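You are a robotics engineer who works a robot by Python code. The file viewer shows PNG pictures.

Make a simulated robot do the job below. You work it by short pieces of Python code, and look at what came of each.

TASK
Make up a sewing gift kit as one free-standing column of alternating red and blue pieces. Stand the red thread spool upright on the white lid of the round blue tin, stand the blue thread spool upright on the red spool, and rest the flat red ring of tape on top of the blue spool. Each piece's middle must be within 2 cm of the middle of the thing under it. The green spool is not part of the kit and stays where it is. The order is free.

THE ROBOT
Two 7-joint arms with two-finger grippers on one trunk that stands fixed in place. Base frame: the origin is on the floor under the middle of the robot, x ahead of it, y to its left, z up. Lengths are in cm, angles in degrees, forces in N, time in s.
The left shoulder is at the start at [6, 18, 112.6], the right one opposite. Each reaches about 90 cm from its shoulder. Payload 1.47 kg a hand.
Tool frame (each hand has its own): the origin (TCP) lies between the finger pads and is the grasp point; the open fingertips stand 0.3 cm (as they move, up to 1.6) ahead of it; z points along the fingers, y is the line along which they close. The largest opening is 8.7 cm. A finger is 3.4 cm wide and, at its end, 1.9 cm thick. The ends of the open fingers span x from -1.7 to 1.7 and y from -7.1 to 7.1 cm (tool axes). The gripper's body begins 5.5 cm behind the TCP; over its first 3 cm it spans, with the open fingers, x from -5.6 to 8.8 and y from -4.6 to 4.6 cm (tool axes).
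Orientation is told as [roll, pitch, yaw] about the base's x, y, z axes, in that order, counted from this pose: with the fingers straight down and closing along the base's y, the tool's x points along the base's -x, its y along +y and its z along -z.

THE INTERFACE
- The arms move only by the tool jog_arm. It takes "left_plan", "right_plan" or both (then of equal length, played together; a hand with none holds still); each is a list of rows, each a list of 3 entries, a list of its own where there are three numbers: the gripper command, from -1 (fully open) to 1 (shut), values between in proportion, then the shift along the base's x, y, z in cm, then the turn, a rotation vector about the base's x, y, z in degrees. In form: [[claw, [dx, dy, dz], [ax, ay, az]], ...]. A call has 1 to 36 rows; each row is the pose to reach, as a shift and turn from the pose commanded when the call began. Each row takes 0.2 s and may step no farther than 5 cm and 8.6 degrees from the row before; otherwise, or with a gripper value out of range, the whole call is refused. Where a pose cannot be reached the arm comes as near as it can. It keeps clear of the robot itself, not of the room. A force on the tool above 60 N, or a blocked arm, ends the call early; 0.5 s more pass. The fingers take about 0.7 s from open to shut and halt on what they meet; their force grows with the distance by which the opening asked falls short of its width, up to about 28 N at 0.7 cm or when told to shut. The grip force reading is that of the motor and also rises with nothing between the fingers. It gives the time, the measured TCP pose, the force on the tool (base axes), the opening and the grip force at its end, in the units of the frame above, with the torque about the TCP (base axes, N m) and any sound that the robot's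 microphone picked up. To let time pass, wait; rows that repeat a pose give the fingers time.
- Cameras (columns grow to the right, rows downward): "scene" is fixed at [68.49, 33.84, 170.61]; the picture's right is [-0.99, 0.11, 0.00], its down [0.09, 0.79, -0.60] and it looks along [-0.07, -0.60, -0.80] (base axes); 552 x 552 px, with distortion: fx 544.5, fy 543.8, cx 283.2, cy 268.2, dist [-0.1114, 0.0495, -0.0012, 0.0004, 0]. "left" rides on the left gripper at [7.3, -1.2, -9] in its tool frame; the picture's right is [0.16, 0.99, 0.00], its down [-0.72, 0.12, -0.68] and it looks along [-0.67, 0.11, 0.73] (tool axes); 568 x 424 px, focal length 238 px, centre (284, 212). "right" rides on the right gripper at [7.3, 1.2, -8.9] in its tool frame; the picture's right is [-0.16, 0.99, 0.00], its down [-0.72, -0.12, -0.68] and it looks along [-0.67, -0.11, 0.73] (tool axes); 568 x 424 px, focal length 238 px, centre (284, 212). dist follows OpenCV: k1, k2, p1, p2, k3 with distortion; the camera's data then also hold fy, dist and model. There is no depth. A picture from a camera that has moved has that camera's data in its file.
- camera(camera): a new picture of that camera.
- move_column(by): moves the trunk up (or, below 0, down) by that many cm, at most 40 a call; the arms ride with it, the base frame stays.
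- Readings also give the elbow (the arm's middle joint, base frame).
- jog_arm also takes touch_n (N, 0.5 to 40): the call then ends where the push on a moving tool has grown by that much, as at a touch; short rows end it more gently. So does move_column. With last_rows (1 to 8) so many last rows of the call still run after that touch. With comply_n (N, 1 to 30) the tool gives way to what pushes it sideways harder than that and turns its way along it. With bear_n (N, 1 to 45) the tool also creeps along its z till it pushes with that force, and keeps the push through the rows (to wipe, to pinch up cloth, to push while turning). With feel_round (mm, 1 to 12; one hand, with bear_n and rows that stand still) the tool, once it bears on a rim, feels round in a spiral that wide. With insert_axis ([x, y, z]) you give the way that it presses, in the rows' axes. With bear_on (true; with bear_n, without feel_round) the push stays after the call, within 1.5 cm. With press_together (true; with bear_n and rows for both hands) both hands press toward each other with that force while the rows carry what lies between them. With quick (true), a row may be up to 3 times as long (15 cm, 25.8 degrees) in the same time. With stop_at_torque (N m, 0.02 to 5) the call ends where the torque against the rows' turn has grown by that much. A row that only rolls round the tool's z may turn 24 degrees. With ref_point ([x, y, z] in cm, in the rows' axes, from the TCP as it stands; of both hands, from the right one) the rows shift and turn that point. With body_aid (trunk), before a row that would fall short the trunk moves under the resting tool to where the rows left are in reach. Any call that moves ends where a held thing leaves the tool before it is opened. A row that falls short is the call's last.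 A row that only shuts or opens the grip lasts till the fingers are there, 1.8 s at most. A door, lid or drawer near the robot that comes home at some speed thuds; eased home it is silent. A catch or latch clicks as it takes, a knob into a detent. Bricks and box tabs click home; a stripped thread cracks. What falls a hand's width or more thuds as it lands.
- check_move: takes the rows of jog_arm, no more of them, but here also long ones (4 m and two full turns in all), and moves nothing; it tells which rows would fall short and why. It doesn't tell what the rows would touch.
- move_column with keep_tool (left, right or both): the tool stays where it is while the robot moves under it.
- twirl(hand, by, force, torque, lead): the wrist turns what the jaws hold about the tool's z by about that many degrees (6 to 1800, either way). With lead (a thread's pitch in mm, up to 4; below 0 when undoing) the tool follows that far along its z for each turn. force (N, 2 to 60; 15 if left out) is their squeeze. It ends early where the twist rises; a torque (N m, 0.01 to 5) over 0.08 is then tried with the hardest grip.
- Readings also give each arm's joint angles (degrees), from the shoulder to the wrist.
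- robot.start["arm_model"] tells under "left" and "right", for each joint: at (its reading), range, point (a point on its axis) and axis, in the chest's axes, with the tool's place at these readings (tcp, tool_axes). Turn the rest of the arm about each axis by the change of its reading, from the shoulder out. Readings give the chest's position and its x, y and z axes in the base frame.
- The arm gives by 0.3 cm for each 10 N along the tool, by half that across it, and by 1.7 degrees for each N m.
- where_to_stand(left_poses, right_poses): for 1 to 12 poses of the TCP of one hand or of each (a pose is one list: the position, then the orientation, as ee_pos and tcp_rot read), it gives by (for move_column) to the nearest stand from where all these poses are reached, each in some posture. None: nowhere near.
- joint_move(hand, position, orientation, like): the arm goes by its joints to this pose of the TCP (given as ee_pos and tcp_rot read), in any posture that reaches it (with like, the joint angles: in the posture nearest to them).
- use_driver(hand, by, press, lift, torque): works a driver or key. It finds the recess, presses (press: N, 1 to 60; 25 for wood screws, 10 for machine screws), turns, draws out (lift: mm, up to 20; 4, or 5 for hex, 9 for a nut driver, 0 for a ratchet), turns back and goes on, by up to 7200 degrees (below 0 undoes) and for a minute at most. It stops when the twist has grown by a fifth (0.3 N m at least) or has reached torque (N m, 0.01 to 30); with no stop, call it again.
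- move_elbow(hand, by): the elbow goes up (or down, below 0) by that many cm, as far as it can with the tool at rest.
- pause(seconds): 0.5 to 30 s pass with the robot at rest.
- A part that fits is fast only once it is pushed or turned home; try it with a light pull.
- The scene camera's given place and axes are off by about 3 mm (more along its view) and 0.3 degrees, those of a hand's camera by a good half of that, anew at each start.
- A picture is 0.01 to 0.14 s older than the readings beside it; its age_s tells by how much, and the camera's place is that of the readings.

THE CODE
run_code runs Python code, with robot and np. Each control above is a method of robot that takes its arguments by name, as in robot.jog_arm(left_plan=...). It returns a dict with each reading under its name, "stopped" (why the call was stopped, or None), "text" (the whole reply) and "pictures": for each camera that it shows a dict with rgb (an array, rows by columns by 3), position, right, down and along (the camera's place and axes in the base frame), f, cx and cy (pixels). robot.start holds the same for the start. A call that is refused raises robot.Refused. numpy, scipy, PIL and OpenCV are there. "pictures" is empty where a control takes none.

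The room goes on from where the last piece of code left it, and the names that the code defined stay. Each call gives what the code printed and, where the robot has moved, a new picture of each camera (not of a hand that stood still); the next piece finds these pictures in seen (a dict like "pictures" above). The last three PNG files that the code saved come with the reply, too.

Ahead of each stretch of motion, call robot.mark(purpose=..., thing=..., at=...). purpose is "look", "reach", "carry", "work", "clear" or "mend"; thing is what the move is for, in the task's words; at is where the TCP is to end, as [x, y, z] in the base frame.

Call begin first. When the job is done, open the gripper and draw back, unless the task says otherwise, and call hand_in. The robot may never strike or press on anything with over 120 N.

Request:
begin()

```text
The code runs in /workdir/runs/start0.
t: 0.0
left_ee_pos: [53.64, 9.52, 115.58]
left_tcp_rot: [0.0, 0.0, 0.0]
left_contact_force: [0.8, -0.3, 0.1]
left_wrist_torque: [0.0, 0.01, -0.01]
left_width: 8.7
left_grasp_force: 0.0
left_joint angles: [-18.7, 25.5, -0.9, 93.9, -20.1, 68.2, 26.7]
left_elbow: [24.31, 23.1, 144.05]
right_ee_pos: [31.3, -49.31, 113.98]
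right_tcp_rot: [0.0, 0.0, 0.0]
right_contact_force: [-0.6, -0.7, 0.3]
right_wrist_torque: [0.01, 0.0, -0.01]
right_width: 8.68
right_grasp_force: 0.1
right_joint angles: [41.8, -5.1, 0.3, 112.4, -17.2, 60.2, -34.5]
right_elbow: [6.46, -30.67, 146.88]
trunk travel left (down, up): [-12.5, 10.5]
chest position: [2.98, -0.02, 112.59]
chest axes: [[1.0, 0.0, 0.0], [0.0, 1.0, 0.0], [0.0, 0.0, 1.0]]
at 0 s; pictures: scene, right, left
```

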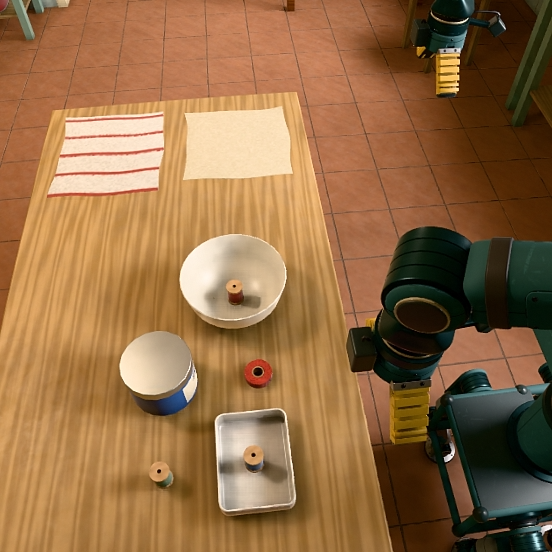

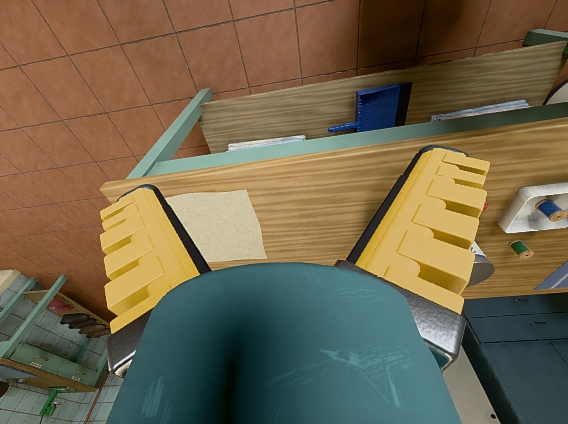

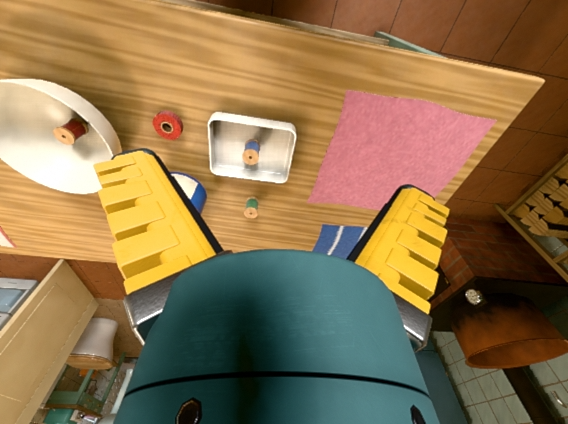

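```python
from PIL import Image
import cv2
st=robot.start
print(st.keys())
for k,v in st['pictures'].items():
    print(k,{a:(b if a!='rgb' else b.shape) for a,b in v.items()})
print(st['arm_model'])
P0=st['pictures']
def crop(p,box,name,s=4):
    im=Image.fromarray(p['rgb'] if isinstance(p,dict) else p).crop(box)
    im=im.resize((im.width*s,im.height*s),Image.BICUBIC); im.save(name)
crop(P0['scene'],(100,220,320,530),'s.png',4)
crop(P0['left'],(0,60,320,240),'l.png',4)
crop(P0['right'],(448,160,568,300),'r.png',6)
```

```text
dict_keys(['stopped', 'text', 't', 'left_ee_pos', 'left_tcp_rot', 'left_contact_force', 'left_wrist_torque', 'left_width', 'left_grasp_force', 'left_joint angles', 'left_elbow', 'right_ee_pos', 'right_tcp_rot', 'right_contact_force', 'right_wrist_torque', 'right_width', 'right_grasp_force', 'right_joint angles', 'right_elbow', 'trunk travel left (down, up)', 'chest position', 'chest axes', 'pictures', 'arm_model'])
scene {'position': array([ 68.49,  33.84, 170.61]), 'right': array([-0.9935,  0.1138,  0.    ]), 'down': array([ 0.091 ,  0.7944, -0.6006]), 'along': array([-0.0684, -0.5967, -0.7996]), 'f': 544.5, 'cx': 283.2, 'cy': 268.2, 'fy': 543.8, 'dist': array([-0.1114,  0.0495, -0.0012,  0.0004,  0.    ]), 'model': 'radial', 'age_s': 0.024, 'rgb': (552, 552, 3)}
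right {'position': array([ 23.97, -48.02, 122.93]), 'right': array([1.587e-01, 9.873e-01, 1.000e-04]), 'down': array([ 0.7236, -0.1164,  0.6804]), 'along': array([ 0.6717, -0.1078, -0.7328]), 'f': 238.3, 'cx': 284.0, 'cy': 212.0, 'age_s': 0.038, 'rgb': (424, 568, 3)}
left {'position': array([ 46.27,   8.36, 124.49]), 'right': array([-0.1568,  0.9876, -0.0018]), 'down': array([0.7234, 0.116 , 0.6806]), 'along': array([ 0.6723,  0.1053, -0.7328]), 'f': 238.3, 'cx': 284.0, 'cy': 212.0, 'age_s': 0.051, 'rgb': (424, 568, 3)}
{'left': {'at': [-18.71, 25.48, -0.92, 93.94, -20.15, 68.23, 26.65], 'range': [[-129.0, 129.0], [-84.0, 118.0], [-147.0, 147.0], [2.0, 147.0], [-164.0, 164.0], [-115.0, 115.0], [-172.0, 172.0]], 'point': [[3.0, 12.29, -15.56], [3.0, 17.97, 0.0], [7.45, 19.93, 9.78], [21.06, 23.0, 31.43], [31.73, 19.09, 30.71], [50.69, 9.57, 22.24], [50.69, 9.57, 15.24]], 'axis': [[0.0, 0.3429, 0.9394], [0.3208, 0.8897, -0.3248], [-0.4074, -0.18, -0.8954], [0.307, 0.8963, -0.3199], [-0.83, 0.4166, 0.3708], [0.4486, 0.8937, 0.0], [-0.0001, 0.0001, 1.0]], 'slides': [False, False, False, False, False, False, False], 'tcp': [50.69, 9.57, 3.0], 'tool_axes': [[-1.0, 0.0, -0.0001], [0.0, 1.0, -0.0001], [0.0001, -0.0001, -1.0]]}, 'right': {'at': [41.79, -5.08, 0.33, 112.39, -17.18, 60.25, -34.51], 'range': [[-129.0, 129.0], [-84.0, 118.0], [-147.0, 147.0], [2.0, 147.0], [-164.0, 164.0], [-115.0, 115.0], [-172.0, 172.0]], 'point': [[3.0, -12.29, -15.56], [3.0, -17.97, 0.0], [2.28, -21.09, 10.44], [3.4, -30.82, 34.26], [11.93, -38.03, 32.04], [28.27, -49.27, 20.7], [28.27, -49.27, 13.7]], 'axis': [[0.0, 0.3429, -0.9394], [0.6664, 0.7004, 0.2557], [-0.066, -0.2861, 0.9559], [0.6622, 0.7041, 0.2565], [0.7154, -0.4919, -0.4963], [0.5666, 0.824, 0.0], [0.0, 0.0001, -1.0]], 'slides': [False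, False, False, False, False, False, False], 'tcp': [28.27, -49.27, 1.46], 'tool_axes': [[-1.0, 0.0001, 0.0], [0.0001, 1.0, 0.0], [0.0, 0.0001, -1.0]]}}
at 0 s; pictures: s.png, l.png, r.png
```

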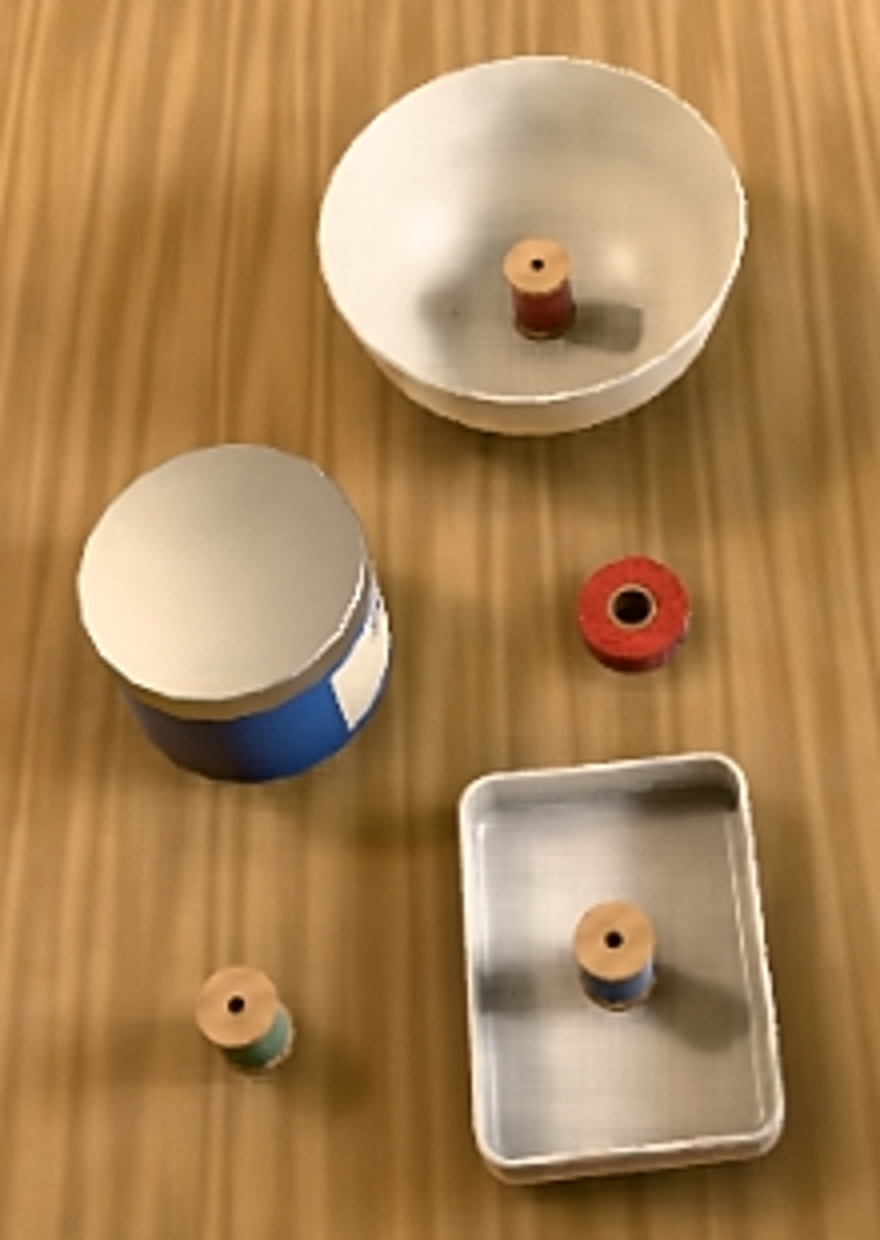

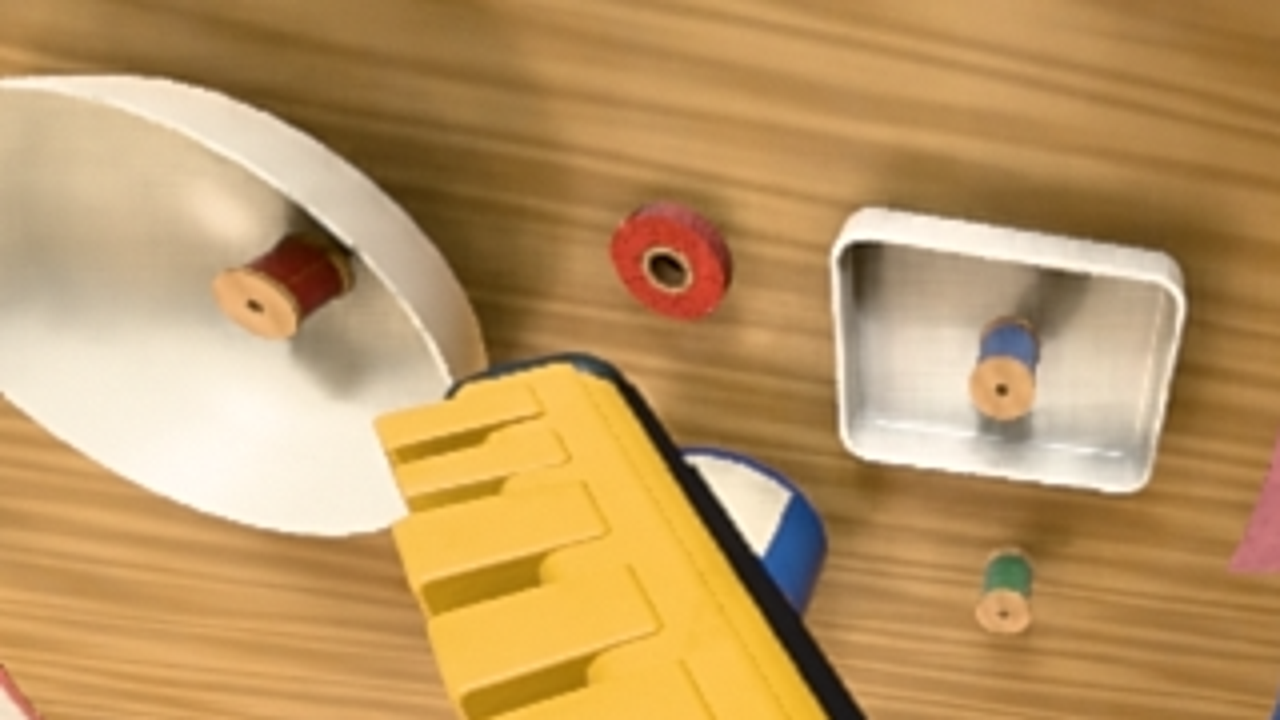

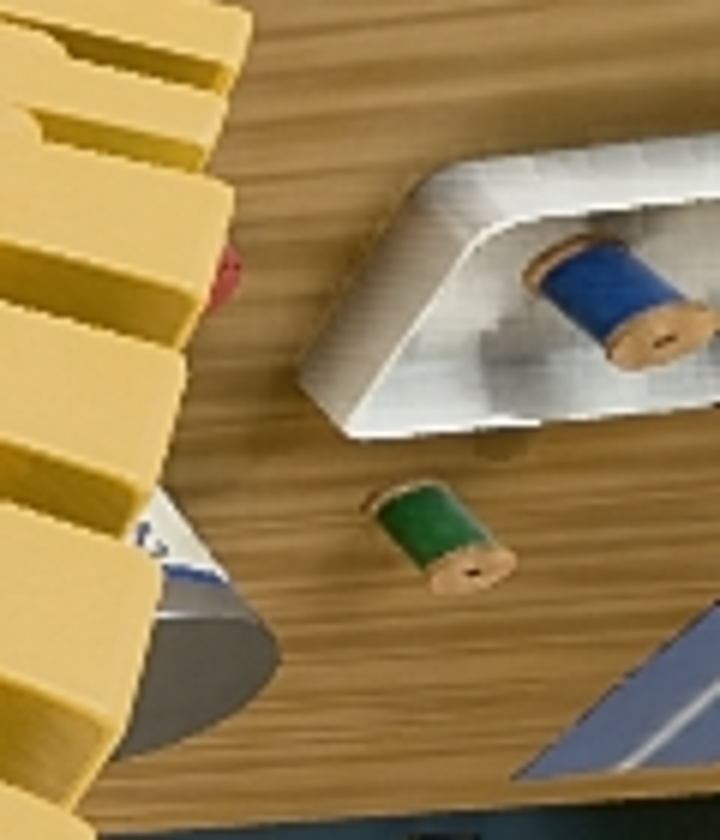

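```python
def ray(p,u,v):
    if 'dist' in p:
        K=np.array([[p['f'],0,p['cx']],[0,p['fy'],p['cy']],[0,0,1]])
        x,y=cv2.undistortPoints(np.array([[[u,v]]],float),K,np.array(p['dist']))[0,0]
    else:
        x=(u-p['cx'])/p['f'];y=(v-p['cy'])/p['f']
    d=x*np.array(p['right'])+y*np.array(p['down'])+np.array(p['along'])
    return np.array(p['position']),d/np.linalg.norm(d)
def proj(p,X):
    X=np.atleast_2d(X)-np.array(p['position'])
    z=X@p['along'];x=X@p['right']/z;y=X@p['down']/z
    if 'dist' in p:
        k1,k2,p1,p2,k3=p['dist'];r=x*x+y*y;g=1+k1*r+k2*r*r+k3*r**3
        x,y=x*g+2*p1*x*y+p2*(r+2*x*x),y*g+p1*(r+2*y*y)+2*p2*x*y
    return np.c_[x*p['f']+p['cx'],y*p.get('fy',p['f'])+p['cy']]
def tri(*obs):
    A=np.zeros((3,3));b=np.zeros(3);rs=[]
    for p,u,v in obs:
        o,d=ray(p,u,v);M=np.eye(3)-np.outer(d,d);A+=M;b+=M@o;rs.append((o,M))
    X=np.linalg.solve(A,b)
    return X.round(2),[round(float(np.linalg.norm(M@(X-o))),2) for o,M in rs]
def onz(p,u,v,z):
    o,d=ray(p,u,v);return (o+d*(z-o[2])/d[2]).round(2)
S,L,R=P0['scene'],P0['left'],P0['right']
s=lambda x,y:(S,100+x/4-.5,220+y/4-.5)
l=lambda x,y:(L,x/4-.5,60+y/4-.5)
r=lambda x,y:(R,448+x/6-.5,160+y/6-.5)
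print('red',tri(s(537,264),l(255,305)))
print('blue',tri(s(613,939),l(1001,390)),tri(s(613,939),l(1001,390),r(665,341)))
print('green',tri(s(236,1004),l(1004,614)),tri(s(236,1004),l(1004,614),r(473,573)))
print('tape',tri(s(632,606),l(667,269)))
print('table corner',tri((S,297,92),(R,100,183)))
```

```text
red (array([ 71.11, -27.51,  84.28]), [0.01, 0.01])
blue (array([70.22,  5.59, 84.  ]), [0.13, 0.13]) (array([69.87,  5.87, 84.91]), [0.31, 0.35, 0.29])
green (array([85.35,  6.57, 83.55]), [0.07, 0.07]) (array([84.83,  6.86, 84.43]), [0.33, 0.37, 0.31])
tape (array([ 68.11, -10.45,  81.07]), [0.07, 0.07])
table corner (array([ 49.53, -95.52,  78.51]), [0.64, 0.64])
at 0 s; pictures: none, as the robot has not moved
```

```python
from scipy.optimize import least_squares
def circ_on(obs,z):
    P=np.array([onz(*o,z)[:2] for o in obs])
    A=np.c_[2*P,np.ones(len(P))];c=np.linalg.lstsq(A,(P**2).sum(1),rcond=None)[0]
    rr=np.sqrt(c[2]+c[0]**2+c[1]**2)
    return c[:2].round(2),round(rr,2),round(float(np.std(np.linalg.norm(P-c[:2],axis=1))),3)
lid=[s(*a) for a in [(78,582),(100,513),(158,461),(236,444),(315,466),(358,520),(364,580),(335,644),(283,685),(215,701),(148,688),(96,643)]]
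base=[s(*a) for a in [(150,742),(196,773),(250,781),(300,768),(350,736),(381,695),(392,650)]]
bl=[l(*a) for a in [(690,449),(730,452),(775,470),(810,501),(826,535)]]
for z in (87,88,89,90,91,92,93): print('lid',z,circ_on(lid,z), [onz(*r(*a),z)[:2] for a in [(160,617),(240,620),(279,658),(240,712),(130,757)]])
for z in (79,79.5,80): print('base',z,circ_on(base,z),circ_on(bl,z),circ_on(base+bl,z))
bowl=[s(*a) for a in [(319,235),(360,135),(440,75),(540,56),(650,80),(720,145),(746,220),(720,305),(640,378),(530,402),(420,378),(345,310)]]
bowll=[l(*a) for a in [(0,85),(100,100),(200,142),(300,207),(390,295),(440,370),(390,525),(310,535),(200,508),(100,465),(0,398)]]
for z in (86,87,88,89,90,91): print('bowl',z,circ_on(bowl,z),circ_on(bowll,z))
print('redtop',circ_on([s(*a) for a in [(503,265),(537,237),(571,265),(537,293)]],84.3))
print('bluetop',circ_on([s(*a) for a in [(573,940),(613,900),(654,940),(613,981)]],84.3))
print('tapetop',circ_on([s(*a) for a in [(577,606),(632,555),(688,606),(632,658)]],81.1))
for z in (79,79.5,80,80.5):
    print(z,'redbot',onz(*s(544,340),z),'bluebot',onz(*s(618,1011),z),onz(*l(1012,315),z),'greenbot',onz(*s(258,1076),z),onz(*l(1008,547),z),'tapebot',onz(*s(635,673),z),onz(*l(670,200),z))
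print('tray corners',tri(s(475,783),l(848,443)),tri(s(733,762),l(845,246)),tri(s(773,1145),l(1177,288)),tri(s(490,1160),l(1143,486)))
```

```text
lid 87 (array([ 85.48, -11.15]), np.float64(6.21), 0.096) [array([81.99, -8.03]), array([82.77, -4.57]), array([86.12, -1.69]), array([90.58, -1.57]), array([94.04, -5.14])]
lid 88 (array([ 85.28, -10.61]), np.float64(6.13), 0.095) [array([80.38, -9.15]), array([81.13, -5.78]), array([84.39, -2.98]), array([88.73, -2.86]), array([92.09, -6.34])]
lid 89 (array([ 85.07, -10.07]), np.float64(6.06), 0.093) [array([ 78.76, -10.26]), array([79.5 , -6.99]), array([82.66, -4.27]), array([86.87, -4.16]), array([90.14, -7.53])]
lid 90 (array([84.87, -9.53]), np.float64(5.98), 0.092) [array([ 77.15, -11.37]), array([77.86, -8.2 ]), array([80.93, -5.56]), array([85.02, -5.45]), array([88.19, -8.72])]
lid 91 (array([84.67, -9.  ]), np.float64(5.91), 0.092) [array([ 75.53, -12.49]), array([76.22, -9.41]), array([79.2 , -6.85]), array([83.17, -6.74]), array([86.24, -9.92])]
lid 92 (array([84.46, -8.46]), np.float64(5.84), 0.092) [array([ 73.92, -13.6 ]), array([ 74.59, -10.62]), array([77.47, -8.14]), array([81.31, -8.03]), array([ 84.29, -11.11])]
lid 93 (array([84.26, -7.92]), np.float64(5.76), 0.088) [array([ 72.3 , -14.71]), array([ 72.95, -11.83]), array([75.74, -9.43]), array([79.46, -9.33]), array([ 82.34, -12.3 ])]
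base 79 (array([ 85.41, -10.92]), np.float64(6.23), 0.03) (array([ 85.27, -10.47]), np.float64(5.69), 0.007) (array([ 85.42, -10.66]), np.float64(5.98), 0.115)
base 79.5 (array([ 85.31, -10.67]), np.float64(6.19), 0.027) (array([ 84.84, -10.25]), np.float64(5.62), 0.007) (array([ 85.28, -10.57]), np.float64(6.1), 0.059)
base 80 (array([ 85.22, -10.43]), np.float64(6.15), 0.026) (array([ 84.41, -10.06]), np.float64(5.57), 0.006) (array([ 85.14, -10.48]), np.float64(6.21), 0.104)
bowl 86 (array([ 71.08, -28.97]), np.float64(10.3), 0.128) (array([ 72.63, -29.81]), np.float64(10.49), 0.089)
bowl 87 (array([ 71.05, -28.23]), np.float64(10.18), 0.128) (array([ 71.95, -28.82]), np.float64(10.22), 0.088)
bowl 88 (array([ 71.02, -27.48]), np.float64(10.06), 0.126) (array([ 71.27, -27.82]), np.float64(9.94), 0.085)
bowl 89 (array([ 70.99, -26.74]), np.float64(9.94), 0.124) (array([ 70.58, -26.83]), np.float64(9.67), 0.08)
bowl 90 (array([ 70.96, -26.  ]), np.float64(9.81), 0.122) (array([ 69.89, -25.84]), np.float64(9.4), 0.081)
bowl 91 (array([ 70.93, -25.26]), np.float64(9.69), 0.121) (array([ 69.21, -24.85]), np.float64(9.13), 0.079)
redtop (array([ 71.11, -27.44]), np.float64(1.66), 0.006)
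bluetop (array([70.16,  5.85]), np.float64(1.63), 0.015)
tapetop (array([ 68.07, -10.37]), np.float64(2.54), 0.032)
79 redbot [ 71.2  -26.55  79.  ] bluebot [70.32  7.15 79.  ] [68.9   5.41 79.  ] greenbot [85.28  8.3  79.  ] [84.06  6.19 79.  ] tapebot [68.25 -8.03 79.  ] [ 65.72 -10.71  79.  ]
79.5 redbot [ 71.19 -26.22  79.5 ] bluebot [70.31  7.3  79.5 ] [68.65  5.44 79.5 ] greenbot [85.18  8.44 79.5 ] [83.64  6.22 79.5 ] tapebot [68.25 -7.8  79.5 ] [ 65.51 -10.5   79.5 ]
80 redbot [ 71.17 -25.89  80.  ] bluebot [70.3   7.44 80.  ] [68.4   5.48 80.  ] greenbot [85.09  8.58 80.  ] [83.23  6.24 80.  ] tapebot [68.25 -7.57 80.  ] [ 65.29 -10.29  80.  ]
80.5 redbot [ 71.16 -25.56  80.5 ] bluebot [70.29  7.59 80.5 ] [68.15  5.51 80.5 ] greenbot [85.    8.72 80.5 ] [82.81  6.26 80.5 ] tapebot [68.25 -7.34 80.5 ] [ 65.08 -10.08  80.5 ]
tray corners (array([75.48, -2.19, 82.51]), [0.08, 0.08]) (array([64.55, -1.54, 83.55]), [0.11, 0.11]) (array([64.91, 13.45, 81.34]), [0.4, 0.4]) (array([75.72, 13.32, 82.5 ]), [0.1, 0.1])
at 0 s; pictures: none, as the robot has not moved
```

```python
from scipy.spatial.transform import Rotation as Rot
R0=np.diag([-1.,1,-1])
def ori(tilt,head,flip=False):
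    # fingers lean forward by tilt toward heading head; flip: camera on top
    M=Rot.from_euler('z',head,degrees=True)*Rot.from_euler('y',-tilt,degrees=True)
    if flip: M=M*Rot.from_euler('z',180,degrees=True)
    return M
def rpy(M): return M.as_euler('xyz',degrees=True).round(2).tolist()
for flip in (False,True):
  for head in (-15,5,25):
    out=[]
    for tilt in (24,27,30,33,36,40,45):
        w=robot.where_to_stand(right_poses=[[85.3,-10.6,92]+rpy(ori(tilt,head,flip))])
        out.append((tilt,w.get('by')))
    print(flip,head,out)
print(w['text'])
from PIL import ImageDraw
def overlay(p,box,name,sc,pts=(),lines=()):
    im=Image.fromarray(p['rgb']).crop(box);im=im.resize((im.width*sc,im.height*sc),Image.BICUBIC);d=ImageDraw.Draw(im)
    f=lambda X:((proj(p,X)+.5-np.array(box[:2]))*sc)
    for X in pts:
        u,v=f(X)[0];d.ellipse((u-2,v-2,u+2,v+2),fill='magenta')
    for Ln in lines: d.line([tuple(a) for a in f(np.array(Ln))],fill='cyan')
    im.save(name)
def grid(T):
    T=np.array(T);Ls=[]
    for z in (0,-5.5,-8.5,-12): Ls.append([T+R0@[x,0,z] for x in (-5.6,0,8.8)])
    for x in (-5.6,0,8.8): Ls.append([T+R0@[x,0,z] for z in (0,-6,-12)])
    return Ls
overlay(S,(330,220,520,460),'s.png',5,lines=grid(st['left_ee_pos']))
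overlay(S,(400,0,520,110),'r.png',8,lines=grid(st['right_ee_pos']))
```

```text
False -15 [(24, None), (27, None), (30, None), (33, None), (36, None), (40, None), (45, None)]
False 5 [(24, None), (27, None), (30, None), (33, None), (36, None), (40, None), (45, 0.0)]
False 25 [(24, None), (27, None), (30, None), (33, None), (36, None), (40, None), (45, None)]
True -15 [(24, None), (27, None), (30, None), (33, None), (36, None), (40, None), (45, None)]
True 5 [(24, None), (27, None), (30, None), (33, None), (36, None), (40, None), (45, 0.0)]
True 25 [(24, None), (27, None), (30, None), (33, None), (36, None), (40, None), (45, None)]
by: None
at 0 s; pictures: scene, s.png, r.png
```

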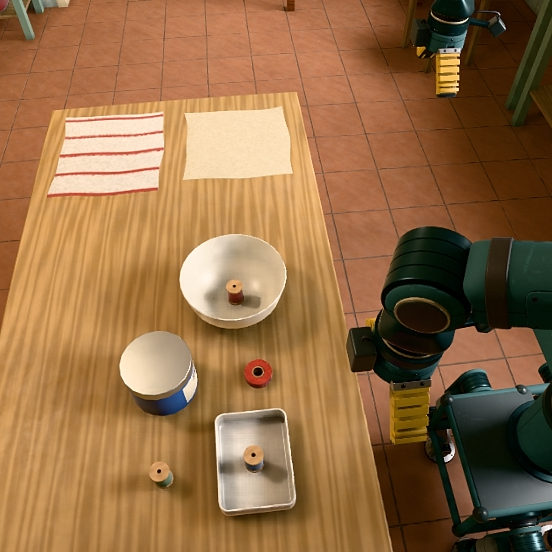

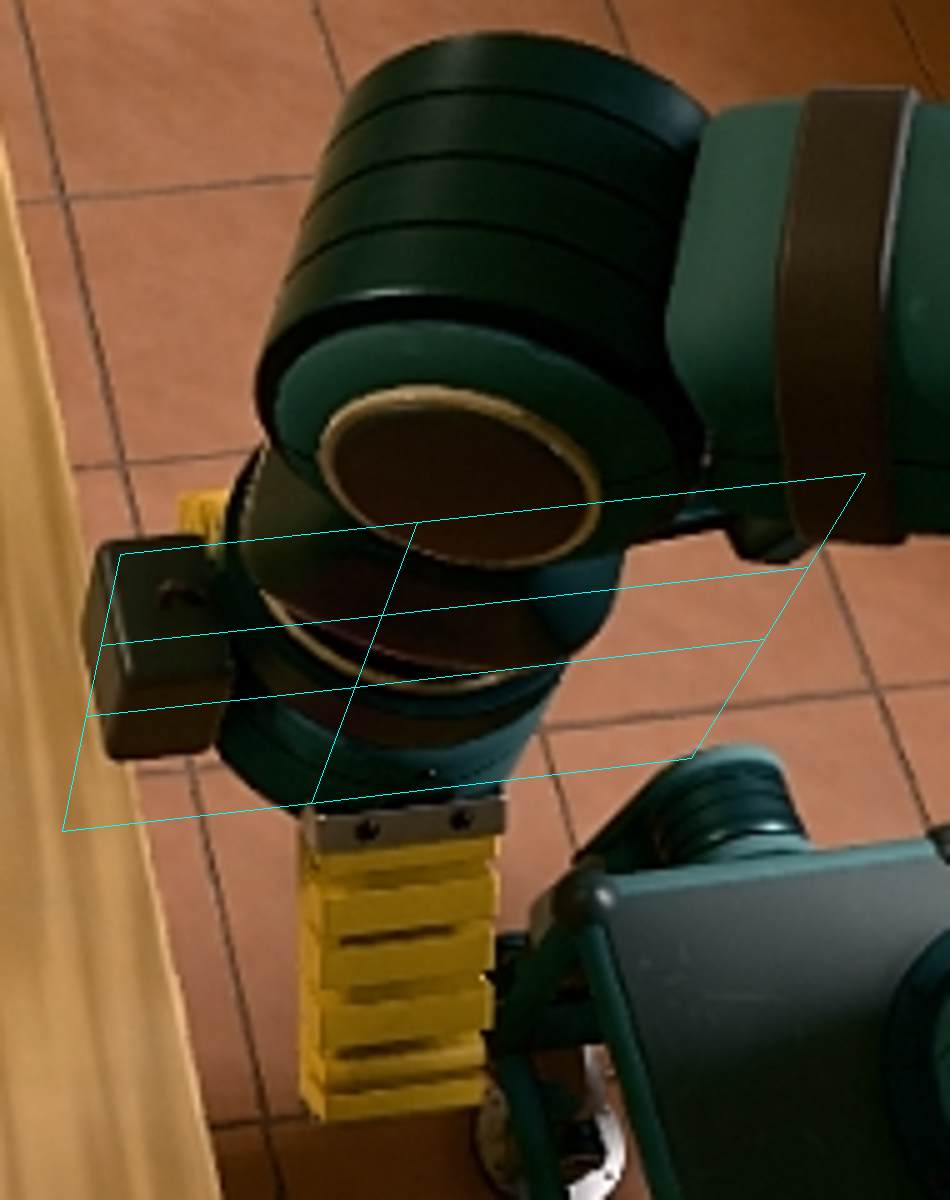

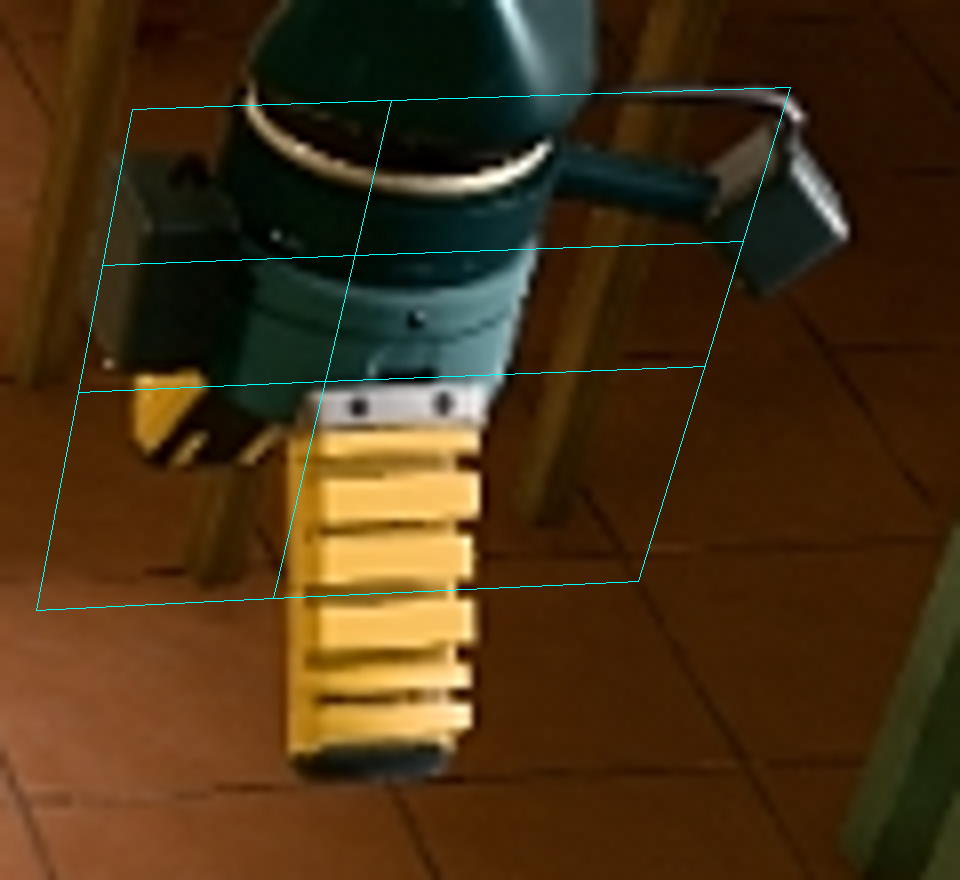

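```python
AM=st['arm_model'];CH=np.array(st['chest position'])
def fk(hand,q,ch=None,all=False):
    m=AM[hand];Rm=np.eye(3);t=np.zeros(3);pts=[];axs=[]
    for i in range(7):
        a=np.array(m['axis'][i]);p=np.array(m['point'][i])
        pts.append(Rm@p+t);axs.append(Rm@a)
        Ri=Rot.from_rotvec(a/np.linalg.norm(a)*np.radians(q[i]-m['at'][i])).as_matrix()
        t=Rm@(p-Ri@p)+t;Rm=Rm@Ri
    ch=CH if ch is None else ch
    X=Rm@m['tcp']+t+ch;T=Rm@np.array(m['tool_axes']).T
    return (X,T,np.array(pts)+ch,np.array(axs)) if all else (X,T)
for j4 in (2,5,10,15,20,25,30,35,40):
    q=list(AM['right']['at']);q[3]=j4
    X,T,p,a=fk('right',q,all=True);print(j4,np.linalg.norm(p[5]-p[1]).round(2))
p0=np.array(st['right_ee_pos'])
for tilt in (33,36,39,42,45):
    c=robot.check_move(right_plan=[[-1,(np.array([85.3,-10.6,92])-p0).tolist(),ori(tilt,5).as_rotvec(degrees=True).tolist()]])
    print(tilt,c['text'])
for x in (83.5,84,84.5,85.3):
    print(x,[(tilt,robot.where_to_stand(right_poses=[[x,-10.6,92]+rpy(ori(tilt,5,True))]).get('by')) for tilt in (33,35,37,39,41,43,45)])
print([(tilt,robot.where_to_stand(left_poses=[[85.3,-10.6,92]+rpy(ori(tilt,-20,False))]).get('by')) for tilt in (55,60,65,70,75,80,90)])
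```

```text
2 70.12
5 70.26
10 70.38
15 70.38
20 70.24
25 69.96
30 69.56
35 69.02
40 68.35
33 every row is in reach
36 every row is in reach
39 every row is in reach
42 every row is in reach
45 every row is in reach
83.5 [(33, None), (35, None), (37, 0.0), (39, 0.0), (41, 0.0), (43, 0.0), (45, 0.0)]
84 [(33, None), (35, None), (37, None), (39, 0.0), (41, 0.0), (43, 0.0), (45, 0.0)]
84.5 [(33, None), (35, None), (37, None), (39, -10.0), (41, 0.0), (43, 0.0), (45, 0.0)]
85.3 [(33, None), (35, None), (37, None), (39, None), (41, None), (43, 0.0), (45, 0.0)]
solution.py:74: UserWarning: Gimbal lock detected. Setting third angle to zero since it is not possible to uniquely determine all angles.
[(55, None), (60, None), (65, None), (70, -10.0), (75, -10.0), (80, -10.0), (90, -10.0)]
at 0 s; pictures: scene
```

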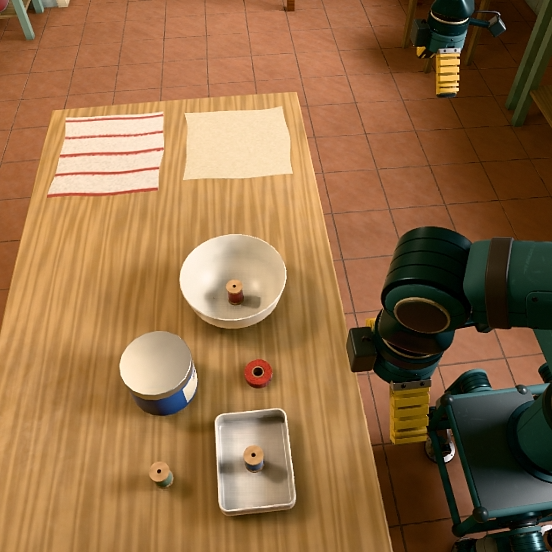

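```python
# finger edges in tool frame
def tool_pt(p,u,v,tcp,M,x=1.7):
    T=M.as_matrix()@R0;o,d=ray(p,u,v);o=T.T@(o-tcp);d=T.T@d
    return (o+d*(x-o[0])/d[0]).round(2)
for uv in [(210,270),(157,188),(350,260),(422,150),(197,274),(137,192),(358,265),(432,153)]:
    print(uv,tool_pt(R,*uv,p0,Rot.identity(),1.5))
def chk(ways,pcur,Mcur):
    rows=[[-1,(np.array(p)-pcur).tolist(),(M*Mcur.inv()).as_rotvec(degrees=True).tolist()] for p,M in ways]
    return robot.check_move(right_plan=rows)['text']
for sgn in (1,-1):
  for hr,ht in ((-8,5),(-30,-5),(10,15),(20,5),(-30,5)):
    mid=Rot.from_euler('y',-16,degrees=True)*Rot.from_euler('z',sgn*90+hr/2,degrees=True)
    ways=[([50,-38,106],mid),([68,-27.5,94],ori(32,hr,1)),([71.6,-27.5,84.5],ori(32,hr,1)),([71.6,-27.5,96],ori(32,hr,1)),([85.3,-10.6,96],ori(32,ht,1)),([85.3,-10.6,92.6],ori(32,ht,1))]
    print(sgn,hr,ht,chk(ways,p0,Rot.identity()))
```

```text
(210, 270) [ 1.5  -1.94 -4.81]
(157, 188) [ 1.5  -5.76  0.14]
(350, 260) [ 1.5   2.25 -4.92]
(422, 150) [1.5  6.3  0.27]
(197, 274) [ 1.5  -2.33 -4.91]
(137, 192) [ 1.5  -6.74  0.03]
(358, 265) [ 1.5   2.43 -5.11]
(432, 153) [ 1.5   6.56 -0.06]
1 -8 5 right hand would fall short: row 5, 6 (row 5: the arm is stretched; short by 13.5 cm and 213.0 degrees; another posture of the arm reaches the last pose; with body_aid the robot looks for a place from which the rows are in reach)
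1 -30 -5 every row is in reach
1 10 15 every row is in reach
1 20 5 every row is in reach
1 -30 5 right hand would fall short: row 5 (row 5: the arm is stretched; short by 15.0 cm and 225.0 degrees; another posture of the arm reaches the last pose; with body_aid the robot looks for a place from which the rows are in reach)
-1 -8 5 right hand would fall short: row 5, 6 (row 5: the arm is stretched; short by 13.4 cm and 213.0 degrees; another posture of the arm reaches the last pose; with body_aid the robot looks for a place from which the rows are in reach)
-1 -30 -5 every row is in reach
-1 10 15 every row is in reach
-1 20 5 every row is in reach
-1 -30 5 right hand would fall short: row 5 (row 5: the arm is stretched; short by 15.0 cm and 224.0 degrees; another posture of the arm reaches the last pose; with body_aid the robot looks for a place from which the rows are in reach)
at 0 s; pictures: scene
```

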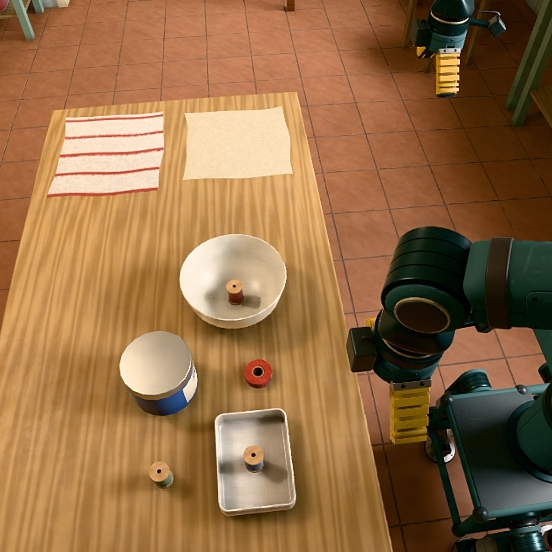

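```python
def unwrap(Ms,Mcur):
    out=[];prev=np.zeros(3)
    for M in Ms:
        v=(M*Mcur.inv()).as_rotvec(degrees=True);n=np.linalg.norm(v)
        if n>1e-6:
            v2=v*(n-360)/n
            if np.linalg.norm(v2-prev)<np.linalg.norm(v-prev): v=v2
        out.append(v);prev=v
    return out
def chk(ways,pcur,Mcur):
    vs=unwrap([w[1] for w in ways],Mcur)
    rows=[[-1,(np.array(w[0])-pcur).tolist(),v.tolist()] for w,v in zip(ways,vs)]
    return robot.check_move(right_plan=rows)['text']
for sgn in (1,-1):
  for hr,ht in ((-8,5),(-30,-5),(10,15),(20,5),(-30,5)):
    mid=Rot.from_euler('y',-16,degrees=True)*Rot.from_euler('z',sgn*90+hr/2,degrees=True)
    ways=[([50,-38,106],mid),([68,-27.5,94],ori(32,hr,1)),([71.6,-27.5,84.5],ori(32,hr,1)),([71.6,-27.5,96],ori(32,hr,1)),([85.3,-10.6,96],ori(32,ht,1)),([85.3,-10.6,92.6],ori(32,ht,1))]
    print(sgn,hr,ht,chk(ways,p0,Rot.identity()))
def ik(P,M,q0,j3):
    T=M.as_matrix()@R0
    def f(q):
        X,Tq=fk('right',q)
        return np.r_[X-P,Rot.from_matrix(Tq@T.T).as_rotvec(degrees=True),0.1*(q[2]-j3)]
    o=least_squares(f,q0);return o.x.round(0),round(o.cost,3),fk('right',o.x,all=True)[2][3].round(0)
for name,P,h in (('red',[71.6,-27.5,84.5],-8),('tin',[85.3,-10.6,92.6],5),('tin',[85.3,-10.6,99],5),('blue',[70.2,5.7,84],20),('tape',[68.6,-10.4,81.6],7)):
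    for j3 in (-40,-20,0,20,40):
        print(name,j3,ik(np.array(P),ori(33,h,1),[60,-10,0,50,0,40,-180],j3))
```

```text
1 -8 5 every row is in reach
1 -30 -5 every row is in reach
1 10 15 right hand would fall short: row 5, 6 (row 5: joint 7 at its end (1 is at the shoulder); short by 0.5 cm and 0.0 degrees; another posture of the arm reaches the last pose; with body_aid the robot looks for a place from which the rows are in reach)
1 20 5 every row is in reach
1 -30 5 every row is in reach
-1 -8 5 every row is in reach
-1 -30 -5 right hand would fall short: row 5, 6 (row 5: joint 7 at its end (1 is at the shoulder); short by 1.1 cm and 1.0 degrees; another posture of the arm reaches the last pose; with body_aid the robot looks for a place from which the rows are in reach)
-1 10 15 every row is in reach
-1 20 5 every row is in reach
-1 -30 5 every row is in reach
red -40 (array([ -13.,   67.,  -40.,   84.,   91.,   12., -259.]), np.float64(0.0), array([ 40., -17., 126.]))
red -20 (array([  -1.,   60.,  -20.,   84.,  122.,   -2., -304.]), np.float64(0.0), array([ 39., -24., 126.]))
red 0 (array([  12.,   58.,    0.,   84.,   87.,  -14., -282.]), np.float64(0.0), array([ 38., -30., 125.]))
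red 20 (array([  25.,   60.,   20.,   84., -101.,   26., -106.]), np.float64(0.0), array([ 37., -35., 122.]))
red 40 (array([  37.,   67.,   40.,   84.,   70.,  -39., -293.]), np.float64(0.0), array([ 35., -40., 117.]))
tin -40 (array([ -14.,   83.,  -40.,   33.,   26.,   38., -189.]), np.float64(0.0), array([ 42., -12., 116.]))
tin -20 (array([  -9.,   80.,  -20.,   33.,   -1.,   37., -179.]), np.float64(0.0), array([ 42., -15., 117.]))
tin 0 (array([  -4.,   79.,   -0.,   33.,  -27.,   38., -170.]), np.float64(0.0), array([ 42., -17., 116.]))
tin 20 (array([   1.,   80.,   20.,   33.,  -51.,   42., -163.]), np.float64(0.0), array([ 42., -19., 115.]))
tin 40 (array([   6.,   83.,   40.,   33.,  -73.,   47., -159.]), np.float64(0.0), array([ 43., -20., 114.]))
tin -40 (array([ -16.,   78.,  -40.,   33.,   24.,   43., -188.]), np.float64(0.0), array([ 41., -13., 120.]))
tin -20 (array([ -11.,   75.,  -20.,   33.,   -1.,   42., -179.]), np.float64(0.0), array([ 42., -15., 120.]))
tin 0 (array([  -6.,   74.,   -0.,   33.,  -26.,   43., -171.]), np.float64(0.0), array([ 42., -17., 120.]))
tin 20 (array([  -0.,   75.,   20.,   33.,  -49.,   47., -165.]), np.float64(0.0), array([ 42., -19., 119.]))
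tin 40 (array([   4.,   78.,   40.,   33.,  -70.,   52., -161.]), np.float64(0.0), array([ 42., -20., 117.]))
blue -40 (array([ -39.,   80.,  -40.,   78.,   82.,   15., -245.]), np.float64(0.0), array([ 36.,   1., 123.]))
blue -20 (array([ -28.,   73.,  -20.,   78.,    1.,    4., -181.]), np.float64(0.0), array([ 38.,  -6., 125.]))
blue 0 (array([ -15.,   71.,    0.,   78.,  -80.,   14., -115.]), np.float64(0.0), array([ 40., -12., 123.]))
blue 20 (array([  -2.,   73.,   20.,   78.,   84.,  -27., -293.]), np.float64(0.0), array([ 42., -18., 120.]))
blue 40 (array([   9.,   80.,   40.,   78.,   72.,  -41., -299.]), np.float64(0.0), array([ 42., -22., 115.]))
tape -40 (array([ -28.,   73.,  -40.,   90.,  -59.,  -15., -107.]), np.float64(0.0), array([ 39.,  -7., 125.]))
tape -20 (array([ -15.,   66.,  -20.,   90.,   10.,   -6., -192.]), np.float64(0.0), array([ 40., -15., 126.]))
tape 0 (array([  -1.,   64.,    0.,   90.,   60.,  -16., -255.]), np.float64(0.0), array([ 40., -22., 125.]))
tape 20 (array([  13.,   66.,   20.,   90.,   64.,  -28., -273.]), np.float64(0.0), array([ 40., -28., 121.]))
tape 40 (array([  26.,   73.,   40.,   90.,   60.,  -42., -286.]), np.float64(0.0), array([ 39., -34., 115.]))
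at 0 s; pictures: scene
```

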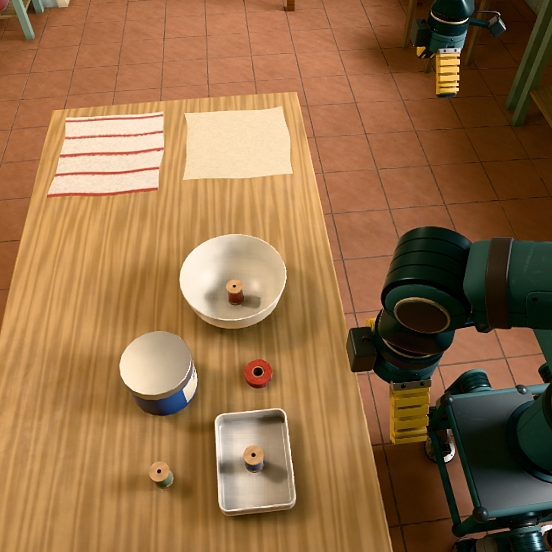

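```python
from scipy.interpolate import PchipInterpolator
last=st
def cur():
    return np.array(last['right_ee_pos']),Rot.from_euler('xyz',last['right_tcp_rot'],degrees=True)
claw=lambda w:float(np.clip(1-2*w/8.7,-1,1))
def ease(n):
    t=np.arange(1,n+1)/n;return t*t*(3-2*t)
def mkrows(Ps,Ms,gs):
    pc,Mc=cur();vs=unwrap(Ms,Mc)
    if np.isscalar(gs): gs=[gs]*len(Ps)
    rows=[[float(g),(np.array(p)-pc).round(3).tolist(),v.round(3).tolist()] for g,p,v in zip(gs,Ps,vs)]
    dp=np.linalg.norm(np.diff(np.vstack([pc,Ps]),axis=0),axis=1).max()
    da=max(np.degrees((b*a.inv()).magnitude()) for a,b in zip([Mc]+list(Ms[:-1]),Ms))
    print('rows',len(rows),'max step',round(dp,2),round(da,2))
    return rows
def run(rows,**k):
    global last
    last=robot.jog_arm(right_plan=rows,**k)
    print('\n'.join(x for x in last['text'].split('\n') if not x.startswith('left')));return last
def bez(C,u):
    C=[np.array(c,float) for c in C]
    while len(C)>1: C=[a*(1-u)+b*u for a,b in zip(C[:-1],C[1:])]
    return C[0]
TILT=32;HR=-12
goal=[70.8,-27.45,91.5]
t=np.arange(1,33)/32
v=np.clip(np.minimum((t-1/64)/0.2,(1-t+1/64)/0.2),0,1);us=np.cumsum(v)/v.sum()
Ps=[bez([p0,[60,-35,108],goal],u) for u in us]
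Ms=[ori(TILT*u,HR*u)*Rot.from_euler('z',180*u,degrees=True) for u in us]
rows=mkrows(Ps,Ms,[-1]*16+[claw(5.8)]*16)
c=robot.check_move(right_plan=rows);print(c['text'])
if 'every row' in c['text']:
    robot.mark(purpose='reach',thing='red thread spool',at=goal)
    run(rows)
```

```text
rows 32 max step 2.38 6.73
every row is in reach
t: 6.8
right_ee_pos: [70.77, -27.23, 91.59]
right_tcp_rot: [0.1, 31.7, 167.8]
right_contact_force: [-0.6, 0.2, 0.2]
right_wrist_torque: [0.0, 0.01, -0.01]
right_width: 5.92
right_grasp_force: 3.6
right_joint angles: [13.6, 50.1, 7.4, 88.2, -80.7, 23.0, -112.3]
right_elbow: [35.8, -31.1, 129.49]
right joints allow a turn about the tool's z of: [360.0, -60.0]
trunk travel left (down, up): [-12.5, 10.5]
chest position: [2.98, -0.02, 112.55]
chest axes: [[1.0, 0.0, 0.0], [0.0, 1.0, 0.0], [0.0, 0.0, 1.0]]
at 7 s; pictures: scene, right
```

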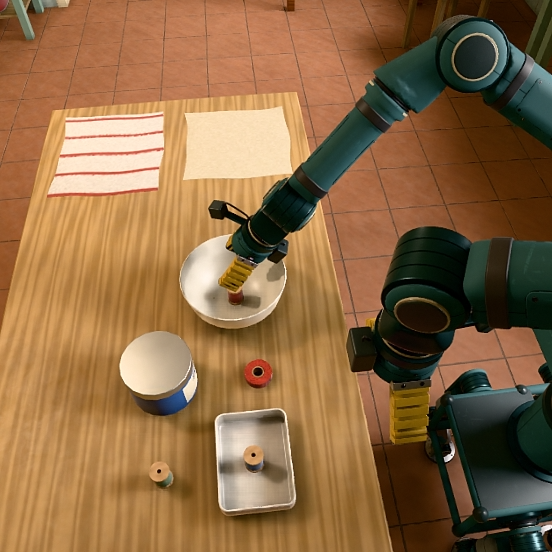

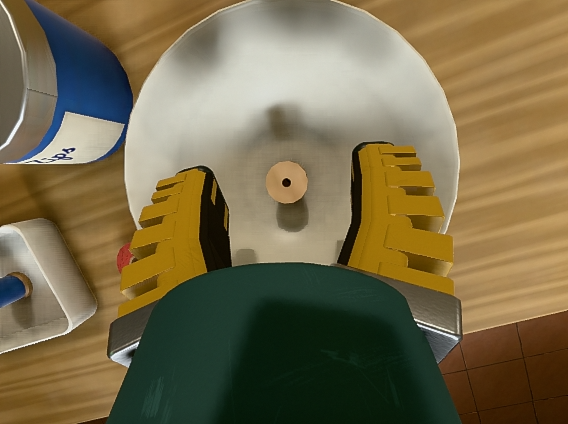

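```python
H1=seen['right'];print(H1['position'])
print('red',tri(s(537,264),l(255,305),(H1,286,182.5)),onz(H1,286,182.5,84.3))
bh=[(H1,*a) for a in [(124,150),(134,103),(160,58),(200,20),(249,0),(335,0),(390,26),(430,70),(455,120),(459,165),(453,210),(128,205)]]
for z in (87.5,88,88.5,89): print(z,circ_on(bh,z),circ_on(bowl,z),circ_on(bowll,z))
def circle(c,rad,z,n=40): return [[c[0]+rad*np.cos(a),c[1]+rad*np.sin(a),z] for a in np.linspace(0,2*np.pi,n)]
overlay(H1,(0,0,340,360),'r.png',3,lines=[circle((85.3,-10.6),6.1,88)[18:36],circle((85.3,-10.6),6.1,79.4)[18:36],circle((71.1,-27.5),1.65,84.3),circle((70.2,5.7),1.65,79.7)])
crop(H1,(140,120,420,280),'r2.png',4)
pc,Mc=cur()
for uv in [(209,168),(203,180),(199,235),(208,271),(361,145),(359,155),(361,215),(347,262)]:
    print(uv,tool_pt(H1,*uv,pc,Mc,1.5))
```

```text
[ 71.99 -28.72 102.9 ]
red (array([ 71.03, -27.11,  84.72]), [0.09, 0.19, 0.16]) [ 71.12 -26.95  84.3 ]
87.5 (array([ 71.05, -26.88]), np.float64(10.81), 0.033) (array([ 71.04, -27.85]), np.float64(10.12), 0.128) (array([ 71.61, -28.32]), np.float64(10.08), 0.087)
88 (array([ 71.08, -26.94]), np.float64(10.46), 0.031) (array([ 71.02, -27.48]), np.float64(10.06), 0.126) (array([ 71.27, -27.82]), np.float64(9.94), 0.085)
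88.5 (array([ 71.12, -27.  ]), np.float64(10.1), 0.031) (array([ 71.01, -27.11]), np.float64(10.0), 0.124) (array([ 70.92, -27.33]), np.float64(9.81), 0.085)
89 (array([ 71.14, -27.06]), np.float64(9.76), 0.03) (array([ 70.99, -26.74]), np.float64(9.94), 0.124) (array([ 70.58, -26.83]), np.float64(9.67), 0.08)
(209, 168) [ 1.5  -3.44  1.23]
(203, 180) [ 1.5  -3.49  0.23]
(199, 235) [ 1.5  -2.71 -3.26]
(208, 271) [ 1.5  -2.   -4.79]
(361, 145) [1.5  3.91 1.42]
(359, 155) [1.5  3.63 0.57]
(361, 215) [ 1.5   2.87 -3.14]
(347, 262) [ 1.5   2.08 -4.91]
at 7 s; pictures: r.png, r2.png
```

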